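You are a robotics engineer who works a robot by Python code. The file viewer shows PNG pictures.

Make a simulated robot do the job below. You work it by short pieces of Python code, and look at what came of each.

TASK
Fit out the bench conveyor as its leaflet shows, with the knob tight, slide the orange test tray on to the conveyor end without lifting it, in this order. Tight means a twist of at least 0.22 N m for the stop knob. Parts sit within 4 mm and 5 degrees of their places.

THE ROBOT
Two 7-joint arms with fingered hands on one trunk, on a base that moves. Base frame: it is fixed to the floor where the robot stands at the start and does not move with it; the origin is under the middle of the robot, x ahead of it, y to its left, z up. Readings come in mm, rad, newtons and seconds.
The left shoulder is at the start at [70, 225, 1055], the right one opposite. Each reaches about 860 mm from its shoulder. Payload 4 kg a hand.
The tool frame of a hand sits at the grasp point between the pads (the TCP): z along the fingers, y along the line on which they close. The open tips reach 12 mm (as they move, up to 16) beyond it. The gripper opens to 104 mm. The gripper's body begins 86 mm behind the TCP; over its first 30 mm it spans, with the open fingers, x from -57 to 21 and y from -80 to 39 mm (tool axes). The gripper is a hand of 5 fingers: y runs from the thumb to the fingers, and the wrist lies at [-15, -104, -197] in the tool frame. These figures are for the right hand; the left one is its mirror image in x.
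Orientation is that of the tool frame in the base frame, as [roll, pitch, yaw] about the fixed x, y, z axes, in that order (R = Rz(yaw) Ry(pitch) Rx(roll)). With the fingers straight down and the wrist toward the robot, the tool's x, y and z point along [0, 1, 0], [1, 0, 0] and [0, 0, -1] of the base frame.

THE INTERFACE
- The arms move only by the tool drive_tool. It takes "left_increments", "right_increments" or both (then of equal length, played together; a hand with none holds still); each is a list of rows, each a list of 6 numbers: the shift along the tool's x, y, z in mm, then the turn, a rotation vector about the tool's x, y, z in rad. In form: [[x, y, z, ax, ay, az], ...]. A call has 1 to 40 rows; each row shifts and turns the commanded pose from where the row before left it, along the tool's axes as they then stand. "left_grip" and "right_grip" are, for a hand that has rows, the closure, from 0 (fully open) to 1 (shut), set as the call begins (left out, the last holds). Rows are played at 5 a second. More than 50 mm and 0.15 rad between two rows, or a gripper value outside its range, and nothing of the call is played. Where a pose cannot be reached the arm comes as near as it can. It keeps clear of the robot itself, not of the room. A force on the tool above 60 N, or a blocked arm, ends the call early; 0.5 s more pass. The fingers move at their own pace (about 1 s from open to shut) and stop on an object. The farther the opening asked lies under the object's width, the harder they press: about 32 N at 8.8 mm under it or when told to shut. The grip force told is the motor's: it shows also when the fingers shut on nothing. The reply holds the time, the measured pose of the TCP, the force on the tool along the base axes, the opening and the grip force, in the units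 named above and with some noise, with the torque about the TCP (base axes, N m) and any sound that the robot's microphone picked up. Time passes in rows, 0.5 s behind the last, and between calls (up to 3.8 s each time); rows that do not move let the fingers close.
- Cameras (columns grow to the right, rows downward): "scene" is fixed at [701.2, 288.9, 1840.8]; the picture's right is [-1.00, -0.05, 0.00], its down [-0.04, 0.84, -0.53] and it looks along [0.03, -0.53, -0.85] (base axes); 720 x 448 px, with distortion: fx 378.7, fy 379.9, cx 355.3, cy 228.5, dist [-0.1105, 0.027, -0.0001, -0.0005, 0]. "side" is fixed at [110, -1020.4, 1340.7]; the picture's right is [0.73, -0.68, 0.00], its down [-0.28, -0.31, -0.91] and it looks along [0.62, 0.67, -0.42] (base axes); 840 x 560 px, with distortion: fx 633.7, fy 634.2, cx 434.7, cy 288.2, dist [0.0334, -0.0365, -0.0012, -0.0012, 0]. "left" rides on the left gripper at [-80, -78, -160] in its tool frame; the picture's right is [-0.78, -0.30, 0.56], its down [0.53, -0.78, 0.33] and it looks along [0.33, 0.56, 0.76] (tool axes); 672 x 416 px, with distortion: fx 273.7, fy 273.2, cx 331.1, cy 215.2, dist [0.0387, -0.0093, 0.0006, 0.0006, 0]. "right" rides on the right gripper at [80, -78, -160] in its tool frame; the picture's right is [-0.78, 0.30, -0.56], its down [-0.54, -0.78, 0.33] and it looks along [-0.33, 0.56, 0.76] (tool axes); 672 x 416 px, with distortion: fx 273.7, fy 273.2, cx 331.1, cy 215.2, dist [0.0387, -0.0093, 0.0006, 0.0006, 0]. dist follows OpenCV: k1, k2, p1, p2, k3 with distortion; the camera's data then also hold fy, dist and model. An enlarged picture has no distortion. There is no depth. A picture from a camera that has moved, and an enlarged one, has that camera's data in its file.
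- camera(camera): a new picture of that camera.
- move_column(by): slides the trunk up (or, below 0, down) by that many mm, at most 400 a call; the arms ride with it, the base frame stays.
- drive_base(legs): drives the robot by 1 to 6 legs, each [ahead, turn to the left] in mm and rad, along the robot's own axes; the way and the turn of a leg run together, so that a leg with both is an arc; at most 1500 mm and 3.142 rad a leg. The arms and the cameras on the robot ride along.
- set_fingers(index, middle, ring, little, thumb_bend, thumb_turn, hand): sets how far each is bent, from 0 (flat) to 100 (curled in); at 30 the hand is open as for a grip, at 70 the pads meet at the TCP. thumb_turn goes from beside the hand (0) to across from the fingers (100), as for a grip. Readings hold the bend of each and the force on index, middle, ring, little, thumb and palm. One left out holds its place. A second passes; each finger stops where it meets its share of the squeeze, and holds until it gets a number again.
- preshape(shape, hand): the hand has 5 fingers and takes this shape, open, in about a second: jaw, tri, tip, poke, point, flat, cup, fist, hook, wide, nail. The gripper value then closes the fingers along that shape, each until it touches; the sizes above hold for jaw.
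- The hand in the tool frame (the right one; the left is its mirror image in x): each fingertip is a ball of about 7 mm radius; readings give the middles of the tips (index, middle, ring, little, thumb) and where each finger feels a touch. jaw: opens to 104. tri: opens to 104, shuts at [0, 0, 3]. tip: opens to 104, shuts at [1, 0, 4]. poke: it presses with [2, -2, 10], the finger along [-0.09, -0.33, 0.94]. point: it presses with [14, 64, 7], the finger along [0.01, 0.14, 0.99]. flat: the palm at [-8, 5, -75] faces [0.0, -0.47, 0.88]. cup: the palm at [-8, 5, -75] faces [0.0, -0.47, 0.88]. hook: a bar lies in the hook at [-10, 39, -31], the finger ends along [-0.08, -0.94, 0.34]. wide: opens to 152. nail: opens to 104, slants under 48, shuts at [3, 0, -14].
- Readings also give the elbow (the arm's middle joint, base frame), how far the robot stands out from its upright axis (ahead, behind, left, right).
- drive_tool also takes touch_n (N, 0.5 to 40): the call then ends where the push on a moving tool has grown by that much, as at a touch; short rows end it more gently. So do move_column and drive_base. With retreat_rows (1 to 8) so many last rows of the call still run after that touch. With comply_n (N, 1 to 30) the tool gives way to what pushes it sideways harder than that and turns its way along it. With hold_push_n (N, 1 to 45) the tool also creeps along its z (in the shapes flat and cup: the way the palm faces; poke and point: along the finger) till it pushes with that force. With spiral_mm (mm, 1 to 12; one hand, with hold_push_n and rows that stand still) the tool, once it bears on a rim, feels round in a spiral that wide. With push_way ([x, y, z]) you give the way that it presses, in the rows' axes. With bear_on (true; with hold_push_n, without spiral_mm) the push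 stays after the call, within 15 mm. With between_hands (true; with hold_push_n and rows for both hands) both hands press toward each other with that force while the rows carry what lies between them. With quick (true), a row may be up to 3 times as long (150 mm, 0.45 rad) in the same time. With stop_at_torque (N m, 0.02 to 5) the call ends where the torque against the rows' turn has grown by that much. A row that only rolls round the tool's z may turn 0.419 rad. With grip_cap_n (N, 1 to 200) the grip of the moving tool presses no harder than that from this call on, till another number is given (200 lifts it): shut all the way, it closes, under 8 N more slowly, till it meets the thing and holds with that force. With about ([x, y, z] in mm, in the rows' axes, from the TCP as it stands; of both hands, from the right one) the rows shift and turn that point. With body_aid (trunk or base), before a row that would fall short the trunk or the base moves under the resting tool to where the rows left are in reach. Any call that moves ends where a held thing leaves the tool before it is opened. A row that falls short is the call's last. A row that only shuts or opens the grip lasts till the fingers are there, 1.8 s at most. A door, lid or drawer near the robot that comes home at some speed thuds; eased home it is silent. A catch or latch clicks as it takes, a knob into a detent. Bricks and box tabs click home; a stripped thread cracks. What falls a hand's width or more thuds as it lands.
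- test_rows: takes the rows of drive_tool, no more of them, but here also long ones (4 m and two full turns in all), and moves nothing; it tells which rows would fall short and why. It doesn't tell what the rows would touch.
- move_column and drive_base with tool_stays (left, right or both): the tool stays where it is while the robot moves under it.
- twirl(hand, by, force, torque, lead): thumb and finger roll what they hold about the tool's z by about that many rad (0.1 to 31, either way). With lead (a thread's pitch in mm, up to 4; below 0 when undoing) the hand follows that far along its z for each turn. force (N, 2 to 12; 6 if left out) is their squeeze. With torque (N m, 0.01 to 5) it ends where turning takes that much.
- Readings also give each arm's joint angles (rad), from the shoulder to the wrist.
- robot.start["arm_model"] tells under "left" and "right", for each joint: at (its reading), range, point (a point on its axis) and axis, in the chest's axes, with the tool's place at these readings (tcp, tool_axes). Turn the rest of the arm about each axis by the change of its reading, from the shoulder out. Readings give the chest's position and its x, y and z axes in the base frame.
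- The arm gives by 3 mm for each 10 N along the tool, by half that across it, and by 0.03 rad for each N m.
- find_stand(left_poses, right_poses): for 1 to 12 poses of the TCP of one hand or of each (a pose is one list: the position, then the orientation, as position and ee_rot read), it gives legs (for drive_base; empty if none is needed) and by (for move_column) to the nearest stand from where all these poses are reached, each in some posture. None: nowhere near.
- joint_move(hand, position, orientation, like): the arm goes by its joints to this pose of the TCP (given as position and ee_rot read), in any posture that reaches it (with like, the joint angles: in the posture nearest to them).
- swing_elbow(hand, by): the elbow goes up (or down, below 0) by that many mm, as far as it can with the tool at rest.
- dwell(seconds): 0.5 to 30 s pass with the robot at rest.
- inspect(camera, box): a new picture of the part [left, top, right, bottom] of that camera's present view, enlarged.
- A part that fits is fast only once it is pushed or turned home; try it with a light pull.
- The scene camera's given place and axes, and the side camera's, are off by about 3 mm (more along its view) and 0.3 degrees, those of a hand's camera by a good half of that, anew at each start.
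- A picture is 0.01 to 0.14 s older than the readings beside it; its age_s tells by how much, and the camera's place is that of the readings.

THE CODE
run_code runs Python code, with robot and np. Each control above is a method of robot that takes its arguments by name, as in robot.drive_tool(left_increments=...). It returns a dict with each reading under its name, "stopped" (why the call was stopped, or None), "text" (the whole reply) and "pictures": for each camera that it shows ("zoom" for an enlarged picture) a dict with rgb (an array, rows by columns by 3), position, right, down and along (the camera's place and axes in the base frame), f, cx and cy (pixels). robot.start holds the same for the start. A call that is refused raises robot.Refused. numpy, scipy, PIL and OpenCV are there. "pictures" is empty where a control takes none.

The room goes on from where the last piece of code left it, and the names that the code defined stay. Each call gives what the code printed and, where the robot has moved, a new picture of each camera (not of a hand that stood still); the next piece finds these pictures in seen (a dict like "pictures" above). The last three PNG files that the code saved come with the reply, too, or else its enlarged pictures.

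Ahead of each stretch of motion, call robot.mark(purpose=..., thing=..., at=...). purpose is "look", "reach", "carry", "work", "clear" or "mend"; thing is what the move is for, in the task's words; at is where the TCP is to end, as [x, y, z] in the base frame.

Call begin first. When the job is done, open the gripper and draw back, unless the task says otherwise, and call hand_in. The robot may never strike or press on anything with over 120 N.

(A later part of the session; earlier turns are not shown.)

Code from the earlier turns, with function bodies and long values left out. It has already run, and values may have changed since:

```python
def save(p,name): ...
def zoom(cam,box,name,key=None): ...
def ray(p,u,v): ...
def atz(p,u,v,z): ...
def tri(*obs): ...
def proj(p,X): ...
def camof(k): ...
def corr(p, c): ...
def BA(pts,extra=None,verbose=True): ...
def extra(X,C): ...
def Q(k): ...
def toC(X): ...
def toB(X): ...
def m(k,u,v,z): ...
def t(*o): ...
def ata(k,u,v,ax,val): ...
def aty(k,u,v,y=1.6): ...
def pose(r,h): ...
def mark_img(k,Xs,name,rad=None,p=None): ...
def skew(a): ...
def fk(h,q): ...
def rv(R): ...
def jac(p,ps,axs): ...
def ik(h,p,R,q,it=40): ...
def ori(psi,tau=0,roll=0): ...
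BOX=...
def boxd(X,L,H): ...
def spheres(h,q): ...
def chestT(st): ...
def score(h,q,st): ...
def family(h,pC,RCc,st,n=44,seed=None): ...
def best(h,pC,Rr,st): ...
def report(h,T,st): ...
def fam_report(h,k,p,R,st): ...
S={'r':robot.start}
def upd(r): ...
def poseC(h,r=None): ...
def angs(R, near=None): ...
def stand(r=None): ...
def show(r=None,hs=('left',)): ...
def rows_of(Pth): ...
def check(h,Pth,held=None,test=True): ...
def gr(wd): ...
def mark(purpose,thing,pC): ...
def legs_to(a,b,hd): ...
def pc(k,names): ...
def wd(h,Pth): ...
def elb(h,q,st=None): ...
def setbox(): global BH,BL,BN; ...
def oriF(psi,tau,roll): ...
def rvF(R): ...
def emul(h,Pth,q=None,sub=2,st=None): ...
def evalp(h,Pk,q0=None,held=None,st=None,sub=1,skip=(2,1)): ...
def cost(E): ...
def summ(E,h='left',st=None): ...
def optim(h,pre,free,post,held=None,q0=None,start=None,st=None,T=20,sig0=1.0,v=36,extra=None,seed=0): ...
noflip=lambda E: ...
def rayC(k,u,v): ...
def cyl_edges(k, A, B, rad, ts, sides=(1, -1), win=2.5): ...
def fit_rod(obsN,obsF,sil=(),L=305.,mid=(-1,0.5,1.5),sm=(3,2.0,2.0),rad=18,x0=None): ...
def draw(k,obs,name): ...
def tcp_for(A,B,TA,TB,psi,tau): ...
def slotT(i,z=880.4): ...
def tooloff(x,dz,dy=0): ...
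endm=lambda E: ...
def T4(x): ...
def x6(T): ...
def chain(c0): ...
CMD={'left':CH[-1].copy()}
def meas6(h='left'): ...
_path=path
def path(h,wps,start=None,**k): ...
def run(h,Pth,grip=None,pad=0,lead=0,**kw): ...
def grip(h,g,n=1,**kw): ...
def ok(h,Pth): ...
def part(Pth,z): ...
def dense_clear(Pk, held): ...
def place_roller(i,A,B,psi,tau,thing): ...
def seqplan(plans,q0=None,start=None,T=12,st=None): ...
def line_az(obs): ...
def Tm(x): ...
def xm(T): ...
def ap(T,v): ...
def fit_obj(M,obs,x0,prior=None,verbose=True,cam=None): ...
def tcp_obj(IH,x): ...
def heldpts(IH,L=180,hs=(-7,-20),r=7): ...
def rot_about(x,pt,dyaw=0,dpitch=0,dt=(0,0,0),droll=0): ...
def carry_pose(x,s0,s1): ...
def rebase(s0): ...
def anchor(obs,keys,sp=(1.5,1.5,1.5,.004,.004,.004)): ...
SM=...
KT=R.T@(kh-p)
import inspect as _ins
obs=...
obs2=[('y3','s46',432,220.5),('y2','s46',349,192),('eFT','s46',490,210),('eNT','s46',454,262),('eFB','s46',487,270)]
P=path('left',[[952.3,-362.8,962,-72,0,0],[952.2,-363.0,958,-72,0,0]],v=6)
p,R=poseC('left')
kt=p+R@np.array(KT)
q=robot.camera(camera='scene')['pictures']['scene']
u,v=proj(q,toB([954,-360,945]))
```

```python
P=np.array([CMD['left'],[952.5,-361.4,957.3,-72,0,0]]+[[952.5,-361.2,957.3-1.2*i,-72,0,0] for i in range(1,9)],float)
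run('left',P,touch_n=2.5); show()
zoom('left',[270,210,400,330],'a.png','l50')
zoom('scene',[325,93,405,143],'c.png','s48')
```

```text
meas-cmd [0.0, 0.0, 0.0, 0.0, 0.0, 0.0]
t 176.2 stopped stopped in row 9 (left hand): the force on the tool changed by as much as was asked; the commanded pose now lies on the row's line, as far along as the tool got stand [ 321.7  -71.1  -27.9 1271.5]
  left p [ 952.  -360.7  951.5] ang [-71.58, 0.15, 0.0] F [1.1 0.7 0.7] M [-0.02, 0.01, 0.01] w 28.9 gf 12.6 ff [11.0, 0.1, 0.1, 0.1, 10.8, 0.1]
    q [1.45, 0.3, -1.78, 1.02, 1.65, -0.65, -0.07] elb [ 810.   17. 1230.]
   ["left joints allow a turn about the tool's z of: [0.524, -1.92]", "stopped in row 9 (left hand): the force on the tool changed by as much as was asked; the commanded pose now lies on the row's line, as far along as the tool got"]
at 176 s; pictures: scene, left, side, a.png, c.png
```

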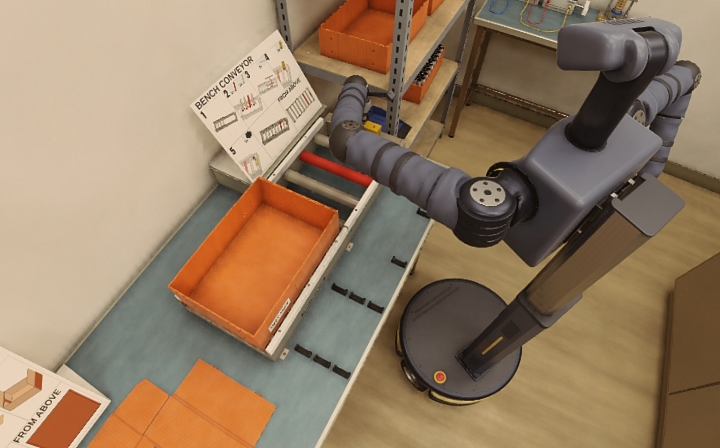

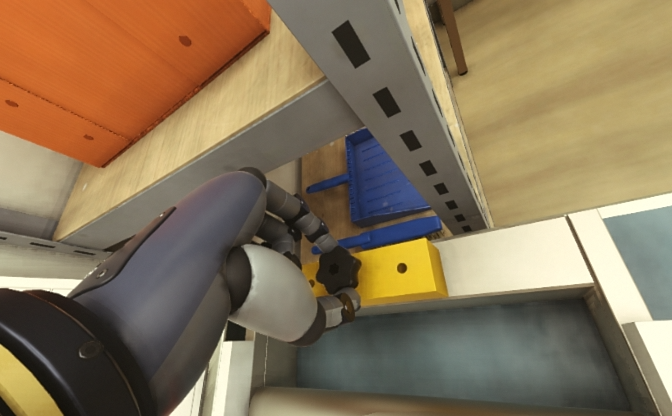

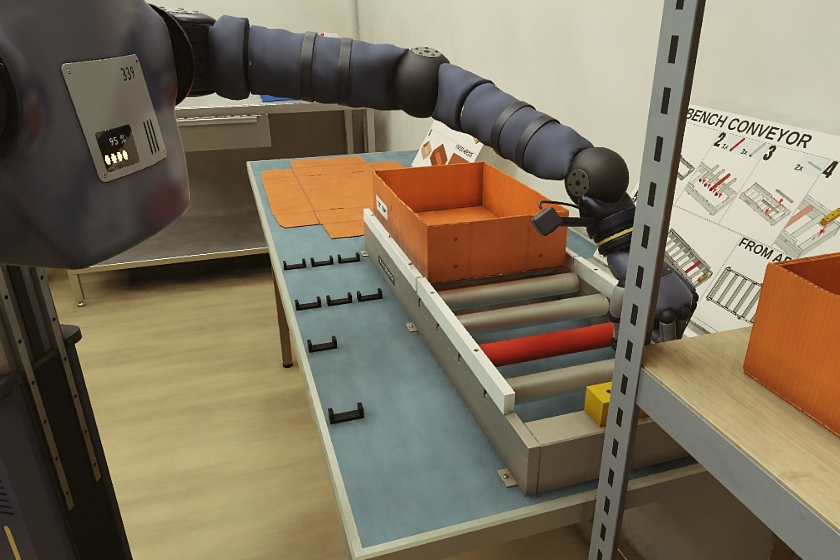

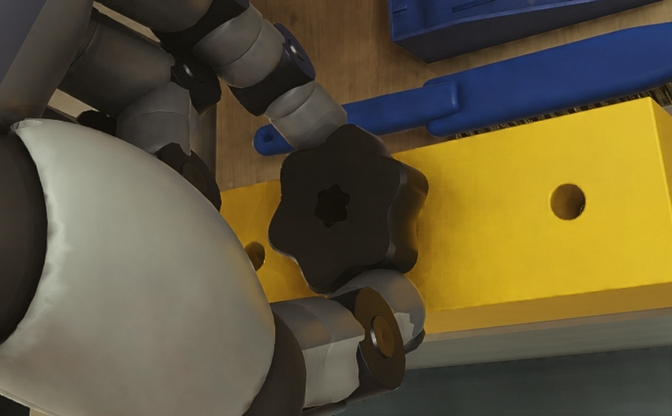

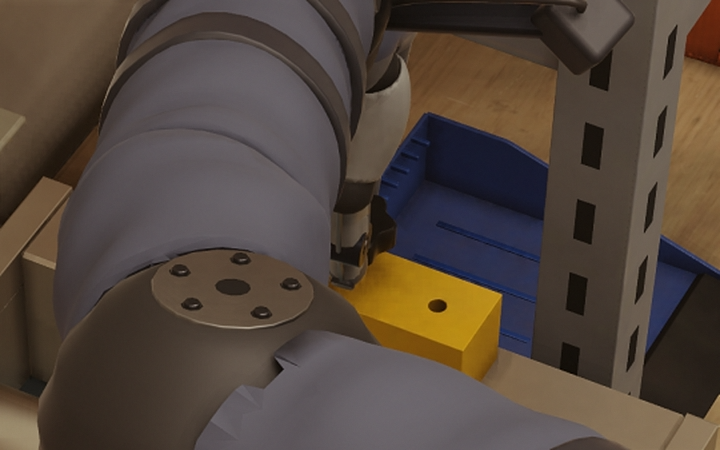

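```python
for z in [923,924,925]:
    a=m('l50',250.5,256,z);b=m('l50',568,201.5,z);print(z,a,b,(a+b)/2,np.linalg.norm(a-b))
for z in [947,949,951,953]: print(m('l50',332,205.5,z))
print(S['r']['text'])
# overlay knob circle
c=np.array([953.5,-358.0,949.0])
for k,n in (('s48','a.png'),('l50','b.png')):
    off=np.array([0,-3,2.5]) if k[0]=='s' else np.zeros(3)
    Xs=[toB(c+off+[16.5*np.cos(a),16.5*np.sin(a),dz]) for a in np.linspace(0,2*np.pi,24,endpoint=False) for dz in (0,-10)]+[toB(c+off)]
    mark_img(k,np.array(Xs),n)
```

```text
923 [ 995.5 -357.8  923. ] [ 913.6 -357.4  923. ] [ 954.6 -357.6  923. ] 81.83178039955739
924 [ 994.7 -357.5  924. ] [ 913.3 -357.1  924. ] [ 954.  -357.3  924. ] 81.3968229263747
925 [ 993.9 -357.3  925. ] [ 913.  -356.9  925. ] [ 953.4 -357.1  925. ] 80.96186545319166
[ 955.5 -359.1  947. ]
[ 954.2 -358.5  949. ]
[ 952.9 -357.9  951. ]
[ 951.6 -357.3  953. ]
time: 176.2
left_position: [716.1, -723.6, 951.5]
left_ee_rot: [3.139, 0.0, -0.107]
left_force: [1.3, 0.2, 0.7]
left_moment: [-0.01, 0.02, 0.01]
left_width: 28.9
left_grasp_force: 12.6
left_shape: tip
left_bend: [59.0, 100.0, 100.0, 100.0, 58.0, 100.0]
left_finger forces: [11.0, 0.1, 0.1, 0.1, 10.8, 0.1]
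left_fingertips: [[-0.2, 20.2, 4.5], [8.5, -1.7, -58.3], [23.9, -3.7, -66.0], [36.5, -5.1, -70.6], [-0.5, -22.5, 3.5]]
left_touch: [[-0.4, 15.6, 4.3], -, -, -, [-0.1, -17.2, 2.3]]
left_joint angles: [1.454, 0.305, -1.784, 1.016, 1.651, -0.653, -0.072]
left_elbow: [743.5, -320.7, 1230.5]
right_position: [-24.0, -560.5, 851.6]
right_ee_rot: [2.789, 0.002, 0.657]
right_force: [0.4, 0.5, 0.1]
right_moment: [0.0, 0.07, 0.0]
right_width: 103.3
right_grasp_force: 0.0
right_shape: jaw
right_bend: [30.0, 30.0, 30.0, 30.0, 30.0, 97.0]
right_finger forces: [0.1, 0.0, 0.1, 0.0, 0.0, 0.1]
right_fingertips: [[6.0, 58.1, 3.1], [-11.4, 58.7, 3.8], [-28.3, 58.4, 0.0], [-43.2, 56.6, -18.7], [0.1, -59.3, 1.9]]
right_joint angles: [-0.595, 1.623, -1.415, 1.988, -1.517, -1.45, 2.772]
right_elbow: [-134.7, -592.3, 1270.0]
left joints allow a turn about the tool's z of: [0.524, -1.92]
trunk travel left (down, up): [-767.0, 173.0]
robot x, y, heading: [260.8, -197.9, -0.919]
stands out: [751.0, 270.0, 381.0, 618.0]
chest position: [263.1, -198.4, 1271.5]
chest axes: [[0.6097, -0.7927, 0.0001], [0.7927, 0.6097, 0.0002], [-0.0003, 0.0, 1.0]]
stopped in row 9 (left hand): the force on the tool changed by as much as was asked; the commanded pose now lies on the row's line, as far along as the tool got
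at 176 s; pictures: a.png, b.png
```

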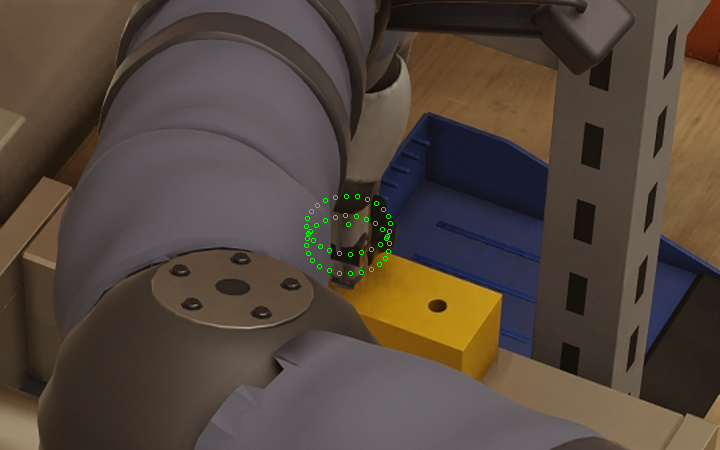

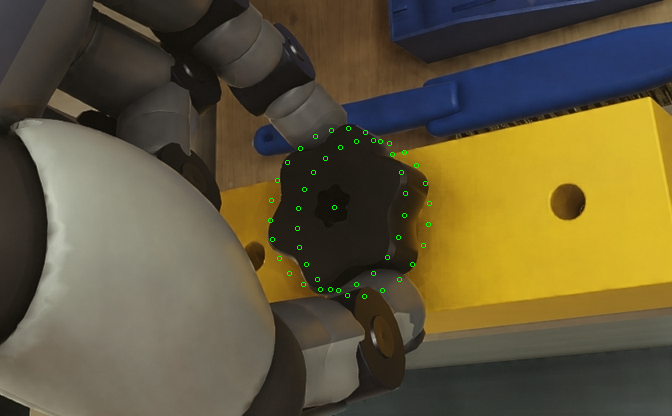

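```python
mark('work','stop knob',[952,-360.7,949])
r=upd(robot.twirl(hand='left',by=12.6,lead=1.25,force=6,torque=0.12)); show()
CMD['left']=meas6()
print(r['left_fingertips'],r['left_touch'])
zoom('left',[270,210,400,330],'a.png','l51')
zoom('scene',[325,93,405,143],'c.png','s49')
```

```text
t 210.3 stopped None stand [ 321.9  -71.2  -27.9 1271.5]
  left p [ 952.4 -359.3  948.3] ang [-72.1, -0.15, -0.06] F [-0.2 -0.1 -0.1] M [0.01, -0.0, 0.02] w 38.9 gf 0.0 ff [0.1, 0.0, 0.0, 0.1, 0.0, 0.0]
    q [1.44, 0.3, -1.78, 1.0, 1.66, -0.66, -0.09] elb [ 808.   18. 1228.]
   ['fingers rolled: 12.566', 'strokes: 17']
Traceback (most recent call last):
  File "code115", line 4, in <module>
    print(r['left_fingertips'],r['left_touch'])
                               ~^^^^^^^^^^^^^^
KeyError: 'left_touch'
at 210 s; pictures: scene, left, side
```

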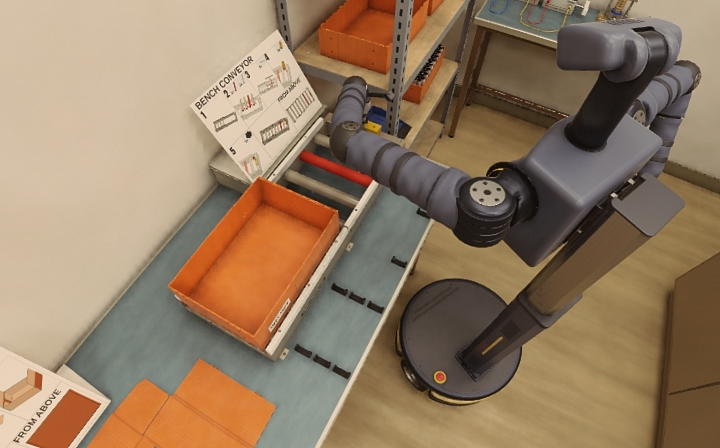

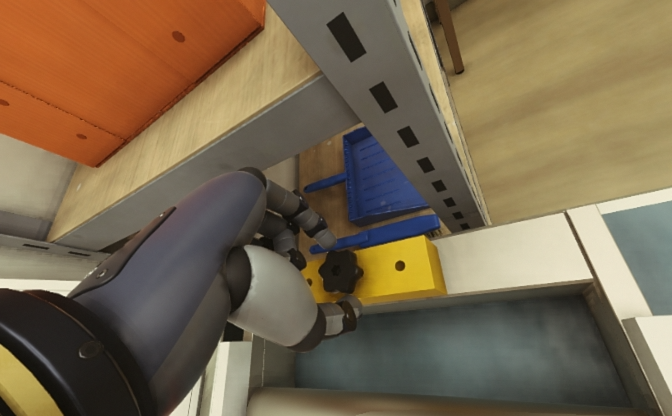

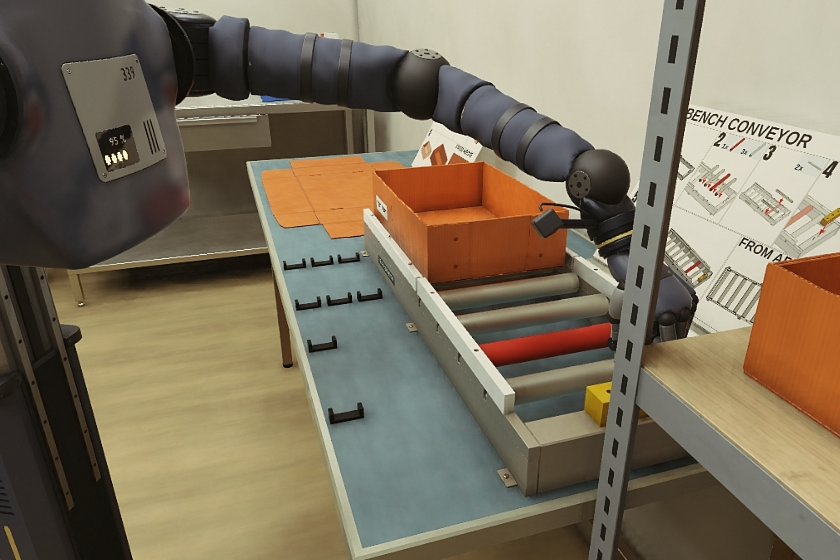

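```python
zoom('left',[270,210,400,330],'a.png','l51')
zoom('scene',[325,93,405,143],'c.png','s49')
print(S['r']['left_fingertips'])
```

```text
[[-0.9, 24.6, 4.6], [8.6, -3.5, -50.9], [25.2, -5.4, -60.5], [36.9, -5.5, -66.9], [0.0, -26.8, 3.0]]
at 210 s; pictures: a.png, c.png
```

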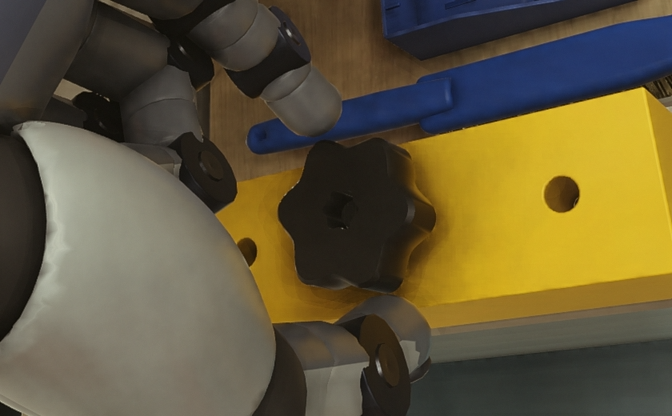

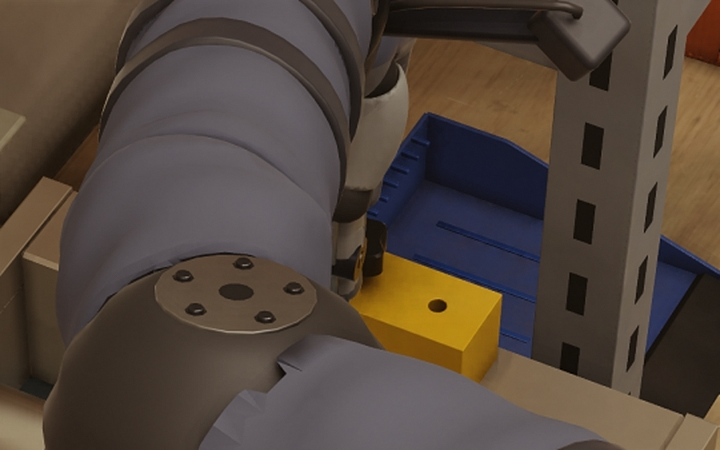

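```python
obs=[('y3','l51',561.5,194),('y1','l51',240,252.5),('eFT','l51',643,88),('y3','s49',437.5,306)]
for z in [924,925.5,927]:
    a=m('l51',240,252.5,z);b=m('l51',561.5,194,z);print(z,a,b,(a+b)/2,np.linalg.norm(a-b))
for z in [941,943,945,947,949]: print(m('l51',341,211,z))
c=np.array([953.3,-357.7,945.0])
for k,n in (('s49','a.png'),('l51','b.png')):
    off=np.array([0.3,-3.3,1.5]) if k[0]=='s' else np.zeros(3)
    Xs=[toB(c+off+[16.5*np.cos(a),16.5*np.sin(a),dz]) for a in np.linspace(0,2*np.pi,24,endpoint=False) for dz in (0,-10)]+[toB(c+off)]
    mark_img(k,np.array(Xs),n)
```

```text
924 [ 995.7 -357.2  924. ] [ 913.9 -356.7  924. ] [ 954.8 -357.   924. ] 81.76694160042068
925.5 [ 994.5 -356.8  925.5] [ 913.4 -356.3  925.5] [ 954.  -356.6  925.5] 81.09943212666538
927 [ 993.3 -356.5  927. ] [ 912.9 -355.9  927. ] [ 953.1 -356.2  927. ] 80.4319226529103
[ 955.6 -357.4  941. ]
[ 954.3 -356.8  943. ]
[ 953.  -356.2  945. ]
[ 951.8 -355.6  947. ]
[ 950.5 -355.   949. ]
at 210 s; pictures: a.png, b.png
```

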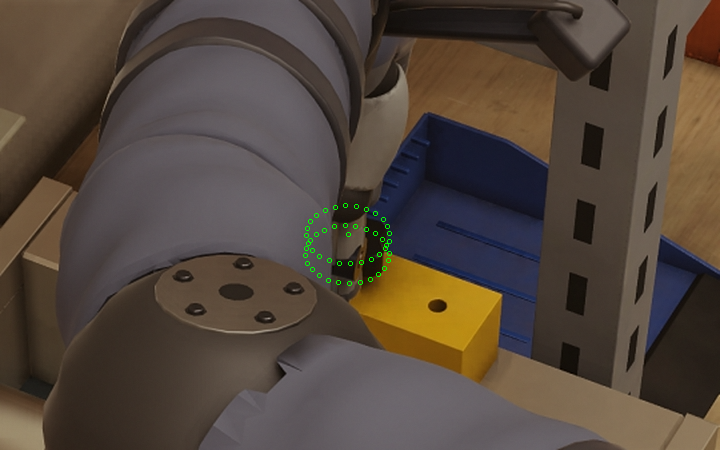

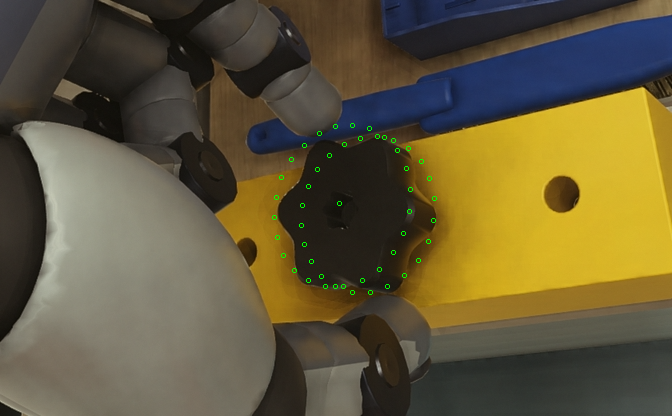

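```python
mark('work','stop knob',[953.6,-358.2,942])
x=CMD['left'].copy()
P=np.array([x,x+[0.5,0.5,-2,0,0,0],x+[1.0,1.0,-4,0,0,0],x+[1.2,1.1,-5,0,0,0]])
r=run('left',P,touch_n=4); show()
if r['stopped'] is None:
    r=upd(robot.twirl(hand='left',by=19,lead=1.25,force=8,torque=0.3)); show()
    CMD['left']=meas6()
    print(r['left_fingertips'])
zoom('left',[270,210,400,330],'a.png','l52')
zoom('scene',[325,93,405,143],'c.png','s50')
```

```text
meas-cmd [-0.64, -0.4, 1.6, 0.0, 0.0, 0.0]
t 211.1 stopped None stand [ 322.1  -71.2  -27.9 1271.5]
  left p [ 952.9 -358.6  944.9] ang [-72.1, -0.15, -0.06] F [ 0.  -0.1  0.1] M [0.04, -0.01, 0.02] w 38.8 gf 0.1 ff [0.0, 0.0, 0.1, 0.1, 0.0, 0.1]
    q [1.44, 0.3, -1.77, 0.99, 1.66, -0.66, -0.11] elb [ 810.   14. 1228.]
   ["left joints allow a turn about the tool's z of: [0.524, -1.745]"]
t 299.7 stopped the grip shut on nothing stand [ 321.7  -72.   -27.9 1273.1]
  left p [ 948.8 -363.8  950.3] ang [-4.66, -0.66, -0.11] F [-4.  -0.7  1.5] M [-0.03, 0.03, 0.03] w 10.1 gf 20.5 ff [0.1, 0.0, 0.0, 0.1, 0.1, 0.0]
    q [1.41, 0.11, -1.71, 1.03, 0.86, -1.26, 1.52] elb [ 785.  -44. 1215.]
   ['fingers rolled: 17.82', 'strokes: 28', 'stopped: the grip shut on nothing']
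[[-2.7, 0.2, -0.7], [7.4, -3.1, -55.5], [24.9, -6.6, -63.5], [36.3, -6.6, -67.8], [2.4, -6.6, 1.1]]
at 300 s; pictures: scene, left, side, a.png, c.png
```

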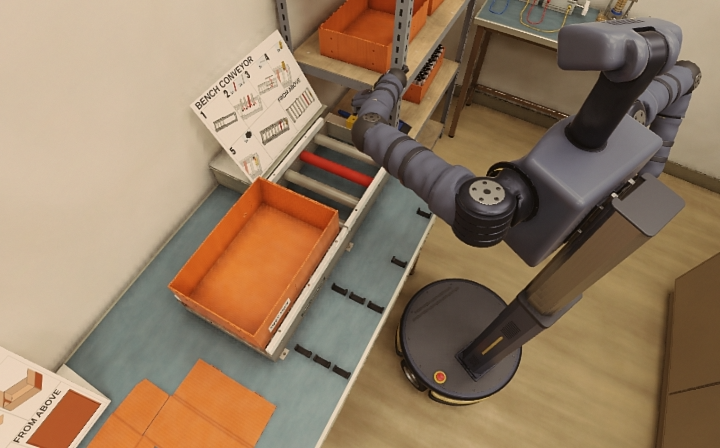

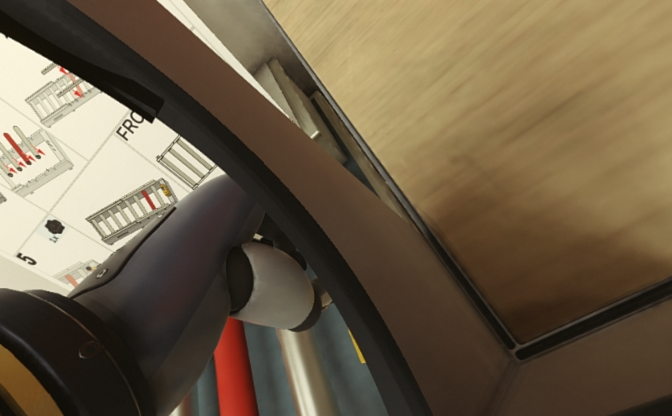

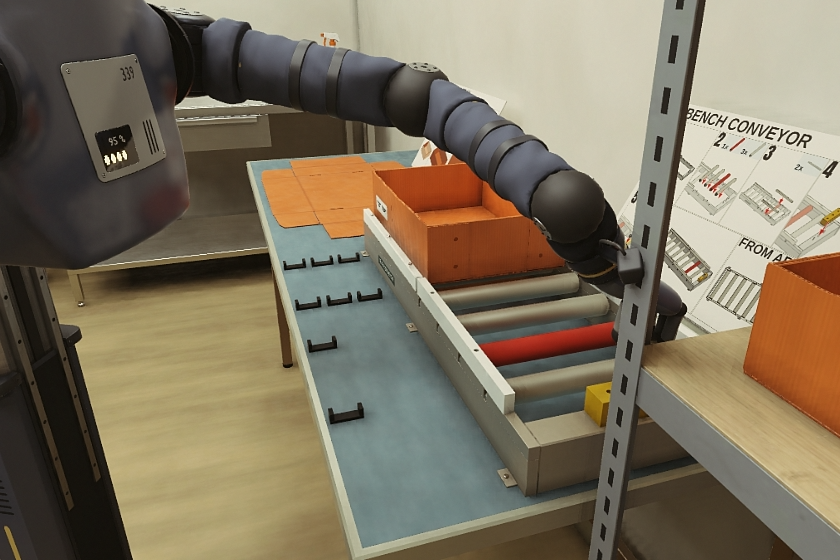

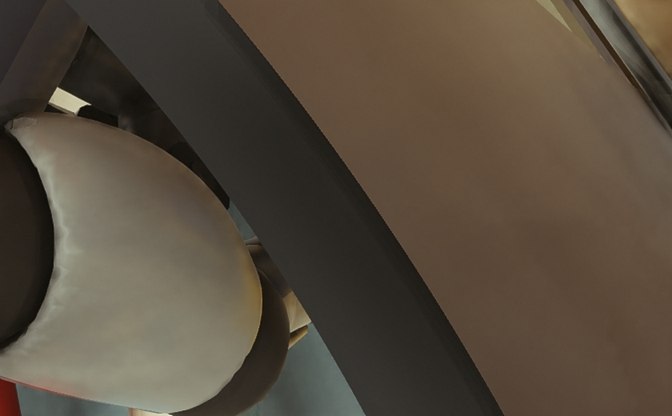

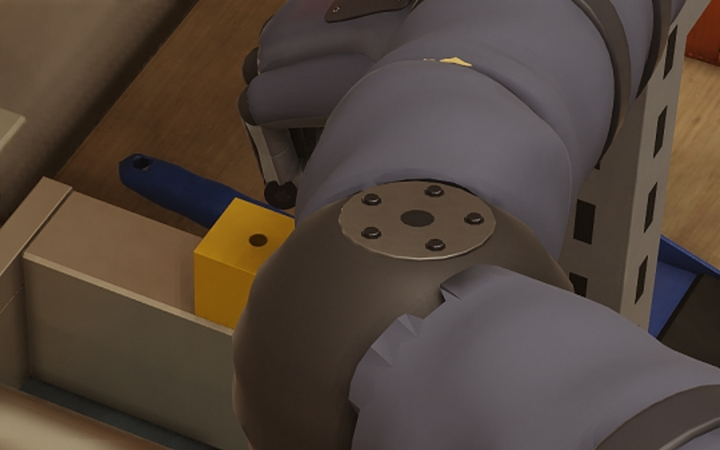

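```python
print(S['r']['text'])
print(toC(Q('l52')['position']))
zoom('side',[560,190,720,400],'a.png','d56')
zoom('scene',[340,55,440,135],'b.png','s51')
zoom('left',[200,150,440,400],'c.png','l53')
print({k:v for k,v in BOX.items() if k in('post','shelf','stop','stud','tray')})
```

```text
time: 299.7
left_position: [711.9, -725.1, 950.3]
left_ee_rot: [-3.13, 0.002, 1.061]
left_force: [-3.9, 1.0, 1.5]
left_mean force: [-1.65, 1.26, 0.77]
left_moment: [-0.02, 0.04, 0.03]
left_width: 10.1
left_grasp_force: 20.5
left_shape: tip
left_bend: [73.0, 99.0, 100.0, 100.0, 67.0, 100.0]
left_finger forces: [0.1, 0.0, 0.0, 0.1, 0.1, 0.0]
left_fingertips: [[-2.7, 0.2, -0.7], [7.4, -3.1, -55.5], [24.9, -6.6, -63.5], [36.3, -6.6, -67.8], [2.4, -6.6, 1.1]]
left_joint angles: [1.407, 0.11, -1.707, 1.03, 0.857, -1.262, 1.52]
left_elbow: [696.0, -365.9, 1215.4]
right_position: [-24.4, -559.4, 851.0]
right_ee_rot: [2.787, 0.0, 0.657]
right_force: [-0.7, -0.5, -0.9]
right_mean force: [-0.16, -0.3, -0.19]
right_moment: [-0.02, 0.02, -0.01]
right_width: 103.3
right_grasp_force: 0.1
right_shape: jaw
right_bend: [30.0, 30.0, 30.0, 30.0, 30.0, 97.0]
right_finger forces: [0.1, 0.0, 0.0, 0.0, 0.1, 0.1]
right_fingertips: [[6.0, 58.1, 3.1], [-11.4, 58.7, 3.8], [-28.3, 58.4, 0.0], [-43.2, 56.6, -18.7], [0.1, -59.3, 1.9]]
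right_joint angles: [-0.595, 1.623, -1.415, 1.99, -1.517, -1.45, 2.772]
right_elbow: [-134.5, -591.0, 1269.4]
trunk travel left (down, up): [-767.0, 173.0]
robot x, y, heading: [260.8, -198.0, -0.919]
stands out: [734.0, 270.0, 314.0, 619.0]
chest position: [262.7, -199.2, 1273.1]
chest axes: [[0.6095, -0.7928, 0.0007], [0.7928, 0.6095, 0.0006], [-0.0009, 0.0002, 1.0]]
fingers rolled: 17.82
strokes: 28
stopped: the grip shut on nothing
[ 866.7 -438.6 1109.4]
{'tray': ([823, 57.5, 898], [1084, 448, 1004]), 'post': ([860, -470, 0], [900, -427, 2000]), 'shelf': ([860, -1300, 985], [1300, -430, 1032]), 'stud': ([949, -365, 890], [958, -356, 942]), 'stop': ([894, -379, 890], [1014, -342, 927])}
at 300 s; pictures: a.png, b.png, c.png
```

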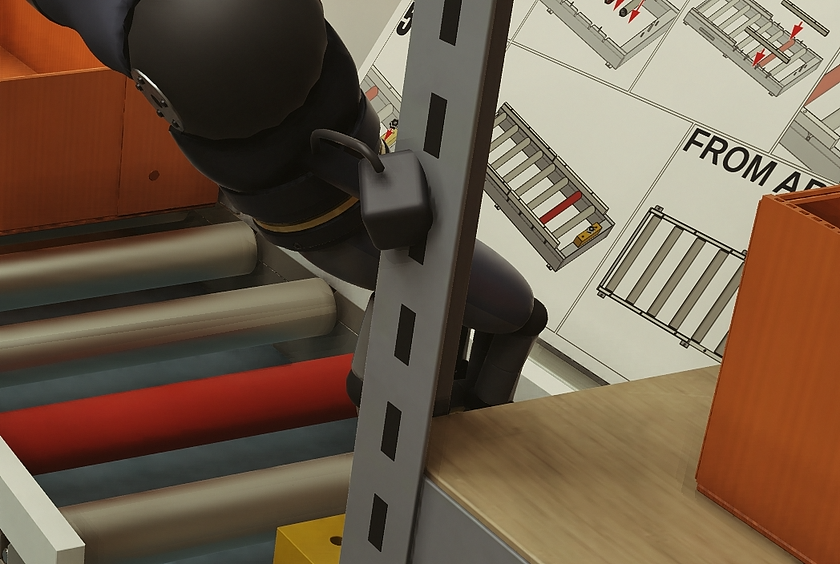

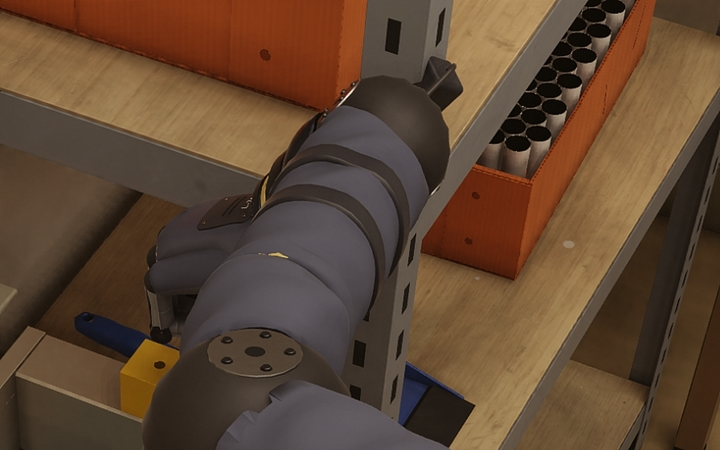

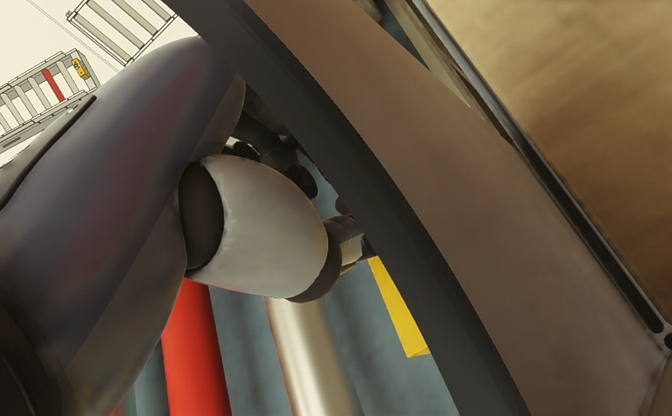

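```python
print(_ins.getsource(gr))
mark('mend','stop knob',[953,-358.3,958])
CMD['left']=meas6()
P=path('left',[[949.8,-361.5,956.5,-15,0,0],[951.5,-359.5,958.5,-32,0,0]],v=12,w=6)
print(len(P)); print(ok('left',P))
r=run('left',P); show()
if r['stopped'] is None:
    P=path('left',[[953,-358.3,958,-55,0,0]],v=12,w=6); print(len(P))
    r=run('left',P,grip=gr(48)); show()
zoom('left',[270,210,400,330],'a.png','l54')
zoom('scene',[325,93,405,143],'c.png','s52')
```

```text
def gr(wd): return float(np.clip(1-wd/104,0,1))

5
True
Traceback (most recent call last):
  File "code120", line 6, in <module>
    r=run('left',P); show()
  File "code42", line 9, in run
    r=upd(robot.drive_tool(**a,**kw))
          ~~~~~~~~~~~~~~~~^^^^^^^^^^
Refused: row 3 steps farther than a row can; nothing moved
at 300 s; pictures: scene, left, side
```

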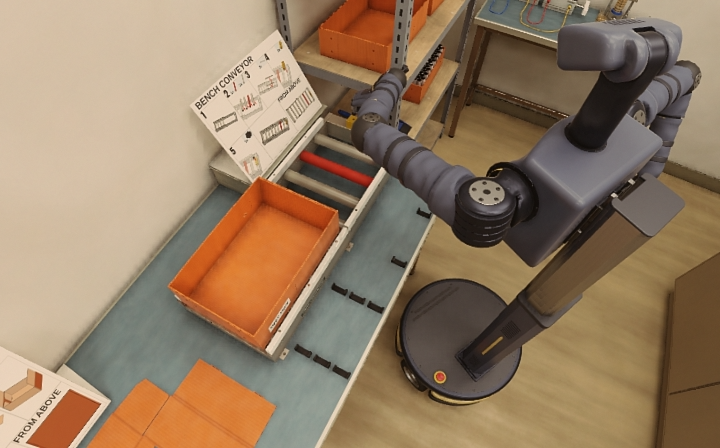

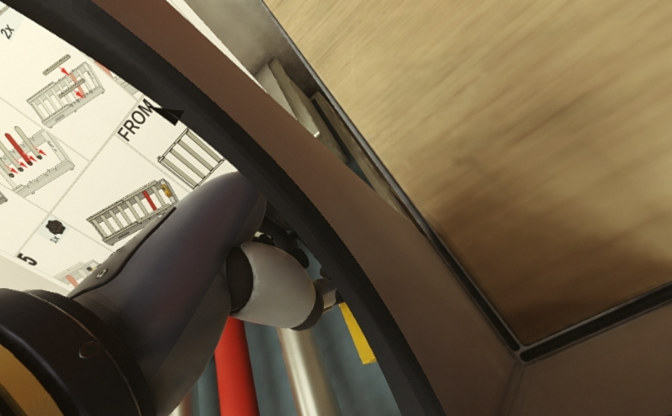

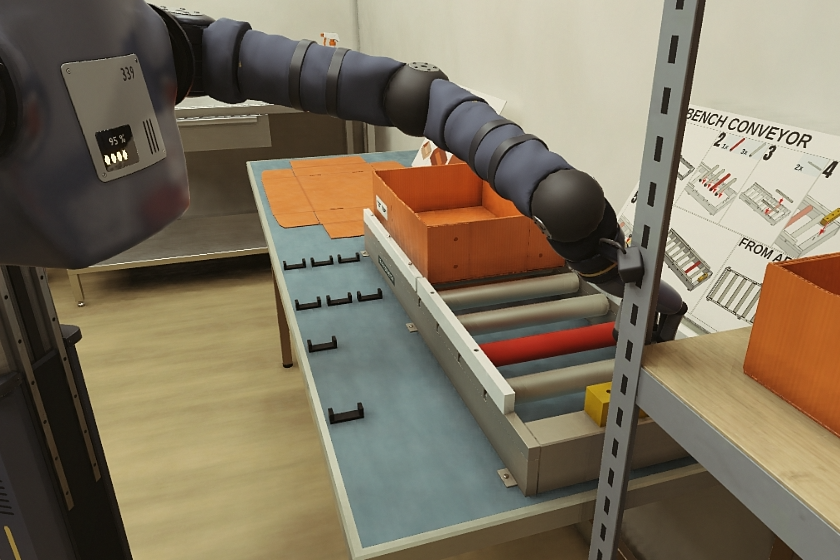

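```python
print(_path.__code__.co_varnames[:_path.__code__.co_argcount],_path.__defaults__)
P=path('left',[[949.8,-361.5,956.5,-15,0,0],[951.5,-359.5,958.5,-32,0,0]],v=12,w=0.1)
print(len(P), np.round(np.array(rows_of(P)),2))
r=run('left',P); show()
if r['stopped'] is None:
    P=path('left',[[953,-358.3,958,-55,0,0]],v=12,w=0.11); print(len(P))
    r=run('left',P,grip=gr(48)); show()
zoom('left',[270,210,400,330],'a.png','l54')
zoom('scene',[325,93,405,143],'c.png','s52')
```

```text
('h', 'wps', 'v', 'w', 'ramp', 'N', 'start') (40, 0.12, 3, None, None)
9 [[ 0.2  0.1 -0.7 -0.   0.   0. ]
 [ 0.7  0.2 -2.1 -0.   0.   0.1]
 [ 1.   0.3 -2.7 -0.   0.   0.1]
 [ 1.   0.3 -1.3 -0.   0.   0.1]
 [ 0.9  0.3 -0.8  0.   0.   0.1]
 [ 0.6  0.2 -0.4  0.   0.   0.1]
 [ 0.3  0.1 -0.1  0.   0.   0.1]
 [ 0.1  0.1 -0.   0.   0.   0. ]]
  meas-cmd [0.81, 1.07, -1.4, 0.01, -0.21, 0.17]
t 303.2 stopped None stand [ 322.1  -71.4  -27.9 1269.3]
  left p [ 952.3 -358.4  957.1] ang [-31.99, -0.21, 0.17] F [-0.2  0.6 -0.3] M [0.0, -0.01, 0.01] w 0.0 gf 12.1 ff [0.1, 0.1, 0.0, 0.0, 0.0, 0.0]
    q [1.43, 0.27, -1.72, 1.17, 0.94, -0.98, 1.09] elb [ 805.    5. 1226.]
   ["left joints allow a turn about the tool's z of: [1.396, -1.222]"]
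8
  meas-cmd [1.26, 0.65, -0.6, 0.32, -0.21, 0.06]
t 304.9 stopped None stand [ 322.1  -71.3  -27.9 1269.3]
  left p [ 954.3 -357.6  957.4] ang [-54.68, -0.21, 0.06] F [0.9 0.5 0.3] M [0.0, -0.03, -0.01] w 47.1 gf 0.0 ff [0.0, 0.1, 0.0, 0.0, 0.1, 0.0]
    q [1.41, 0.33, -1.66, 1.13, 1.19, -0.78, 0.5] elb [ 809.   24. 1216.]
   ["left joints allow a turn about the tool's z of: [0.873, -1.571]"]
at 305 s; pictures: scene, left, side, a.png, c.png
```

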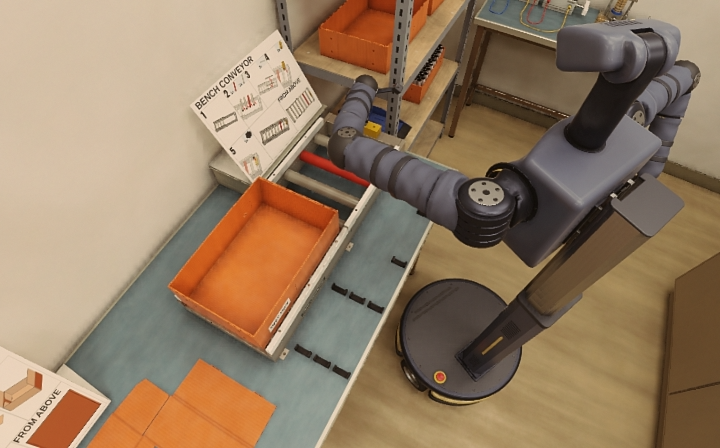

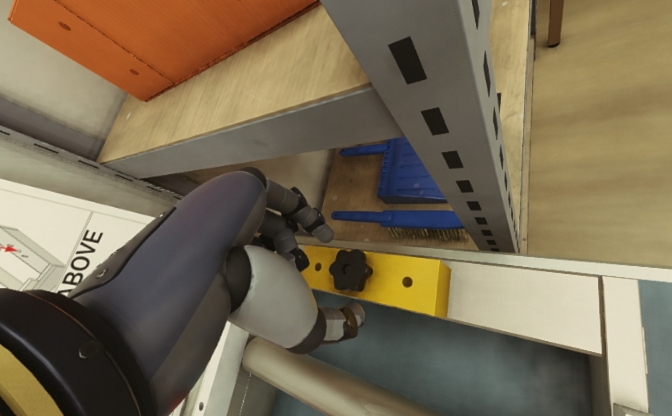

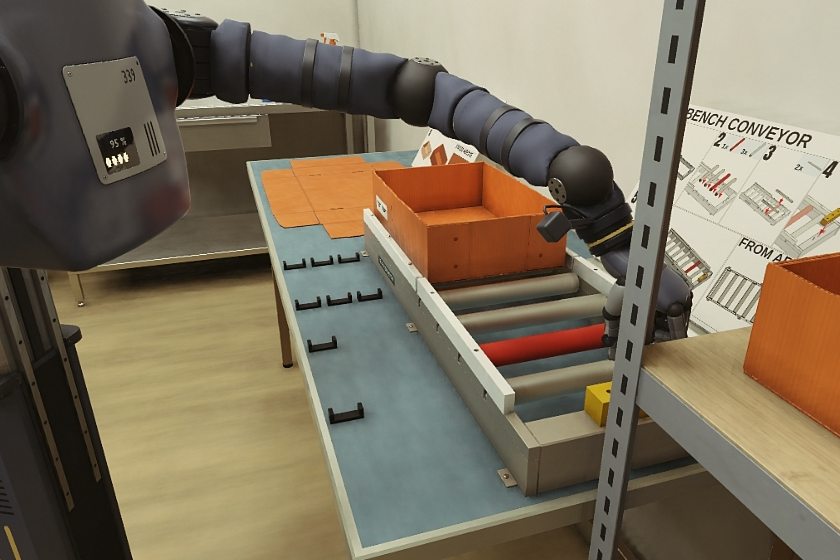

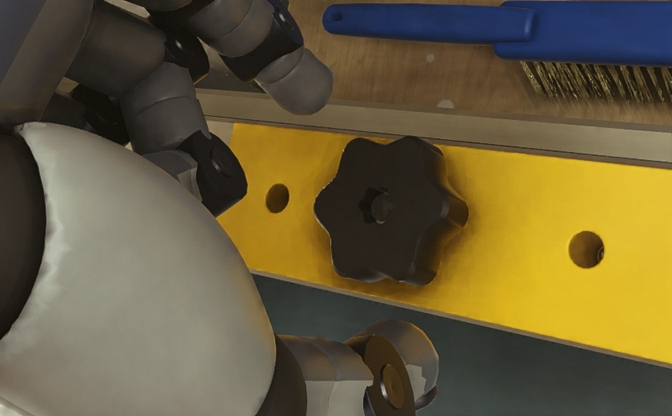

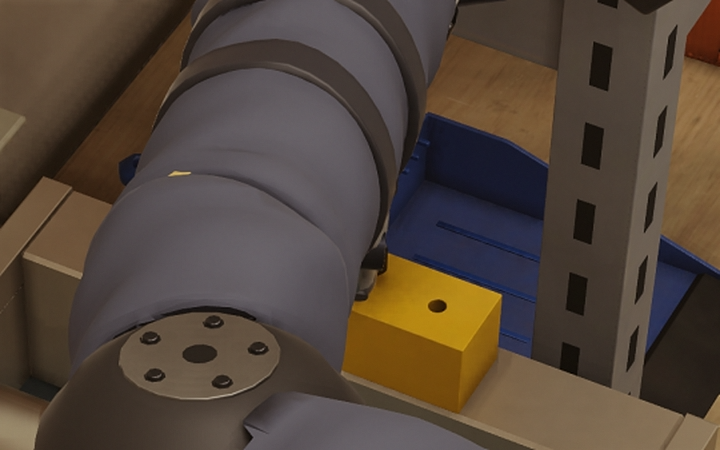

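```python
for z in [924,925.5,927]:
    a=m('l54',277,198,z);b=m('l54',587,249.5,z);print(z,a,b,(a+b)/2,np.linalg.norm(a-b))
for z in [939,941,943,945]: print(m('l54',376,205,z))
# lobe tips on the top face
for uv in [(314,207),(352,139),(412,138),(441,207),(402,277),(343,277)]:
    p=m('l54',*uv,941.5); c=m('l54',376,205,941.5); d=p-c; print(uv,round(float(np.hypot(d[0],d[1])),1),round(float(np.degrees(np.arctan2(d[1],d[0]))),1))
print(S['r']['left_fingertips'])
zoom('left',[315,240,385,300],'a.png','l55')
```

```text
924 [ 993.6 -358.8  924. ] [ 912.7 -358.3  924. ] [ 953.1 -358.6  924. ] 80.96744098599935
925.5 [ 992.4 -358.7  925.5] [ 912.1 -358.2  925.5] [ 952.3 -358.4  925.5] 80.33667142162219
927 [ 991.3 -358.6  927. ] [ 911.6 -358.   927. ] [ 951.4 -358.3  927. ] 79.70590185724492
[ 954.7 -359.3  939. ]
[ 953.4 -359.   941. ]
[ 952.1 -358.8  943. ]
[ 950.9 -358.6  945. ]
(314, 207) 16.1 8.8
(352, 139) 16.6 -55.1
(412, 138) 16.2 -110.8
(441, 207) 15.6 -174.2
(402, 277) 16.5 124.7
(343, 277) 16.7 73.5
[[-0.4, 31.0, 4.6], [7.9, -3.9, -47.8], [24.8, -6.8, -55.8], [35.4, -7.9, -62.7], [0.3, -31.5, 3.1]]
at 305 s; pictures: a.png
```

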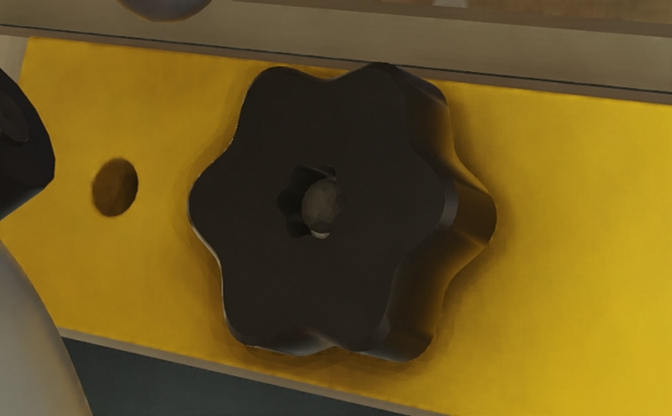

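```python
mark('reach','stop knob',[953.3,-359.1,940])
P=path('left',[[953.0,-359.2,950,-52,0,0],[953.0,-359.5,939.3,-50,0,0]],v=6,w=0.05)
print(len(P))
r=run('left',P,touch_n=5); show()
zoom('left',[270,210,400,330],'a.png','l56')
```

```text
8
  meas-cmd [1.73, 1.08, -2.2, 0.08, -0.21, 0.17]
t 306.6 stopped None stand [ 322.5  -71.9  -27.9 1268.9]
  left p [ 954.7 -358.4  937.1] ang [-49.92, -0.21, 0.17] F [-0.4  0.1 -0.1] M [-0.01, 0.07, -0.01] w 47.1 gf 0.1 ff [0.1, 0.0, 0.0, 0.1, 0.0, 0.0]
    q [1.4, 0.3, -1.72, 1.12, 1.12, -0.77, 0.65] elb [ 804.   18. 1213.]
   ["left joints allow a turn about the tool's z of: [1.047, -1.396]"]
at 307 s; pictures: scene, left, side, a.png
```

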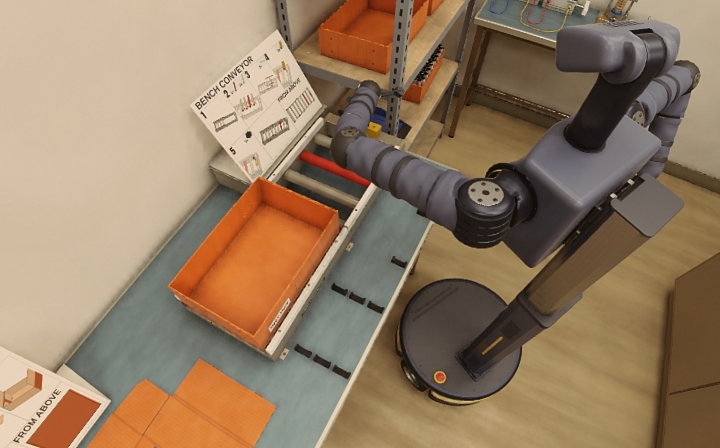

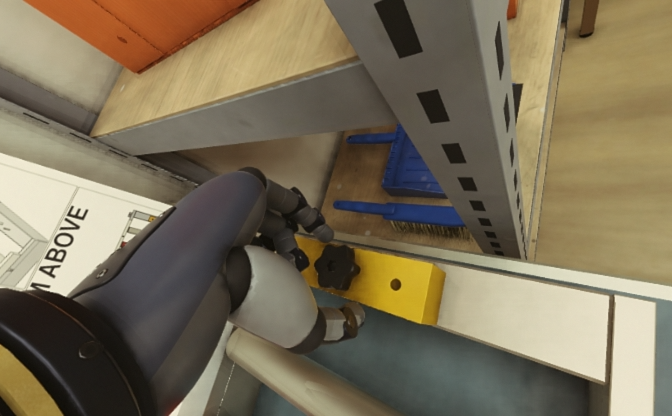

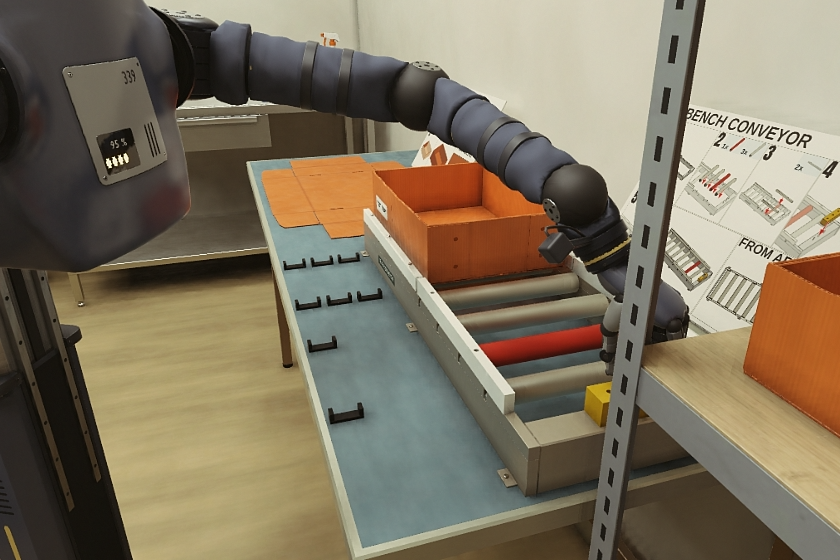

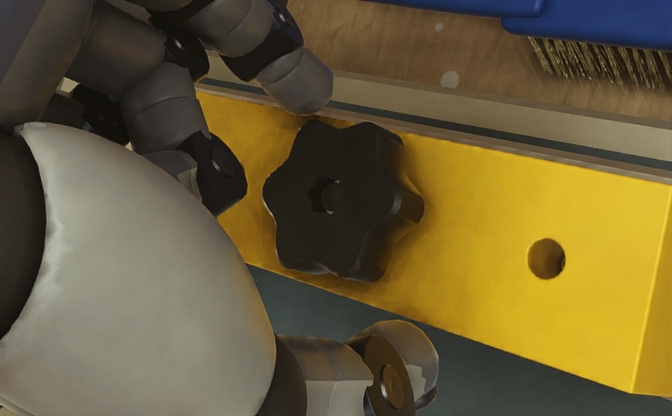

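```python
print(m('l56',324,195,942.5), m('l56',546.5,258.5,926))
x=CMD['left'].copy()
P=np.array([x,x+[-1.0,-0.8,1.3,0,0,0],x+[-1.9,-1.5,2.3,0,0,0]])
r=run('left',P); show()
r=grip('left',1.0,n=2,grip_cap_n=26); show()
print(r['left_fingertips'],r.get('left_touch'))
zoom('left',[270,210,400,330],'a.png','l57')
```

```text
[ 954.1 -358.6  942.5] [ 913.4 -358.3  926. ]
  meas-cmd [1.26, 1.5, -2.6, 0.08, -0.21, 0.17]
t 307.2 stopped None stand [ 322.4  -71.9  -27.9 1268.9]
  left p [ 952.4 -359.5  939. ] ang [-49.92, -0.21, 0.17] F [0.3 0.3 0.2] M [0.01, 0.0, -0.01] w 47.1 gf 0.0 ff [0.0, 0.0, 0.0, 0.0, 0.1, 0.0]
    q [1.4, 0.3, -1.71, 1.13, 1.11, -0.78, 0.66] elb [ 804.   18. 1215.]
   ["left joints allow a turn about the tool's z of: [1.047, -1.396]"]
t 309.4 stopped None stand [ 322.4  -72.4  -27.9 1268.9]
  left p [ 952.1 -360.9  939.2] ang [-49.81, -0.03, 0.06] F [-1.5 -2.9 -0.3] M [-0.05, -0.01, -0.05] w 25.3 gf 26.1 ff [25.2, 0.0, 0.0, 0.0, 23.9, 0.0]
    q [1.4, 0.3, -1.71, 1.13, 1.11, -0.78, 0.67] elb [ 806.   16. 1212.]
   ["left joints allow a turn about the tool's z of: [1.047, -1.396]"]
[[-0.2, 21.2, 3.7], [7.9, -3.8, -56.6], [23.5, -6.6, -64.0], [35.8, -7.3, -68.5], [-1.8, -18.8, 3.0]] [[0.6, 17.4, 3.7], None, None, None, [-0.1, -15.2, 3.0]]
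at 309 s; pictures: scene, left, side, a.png
```

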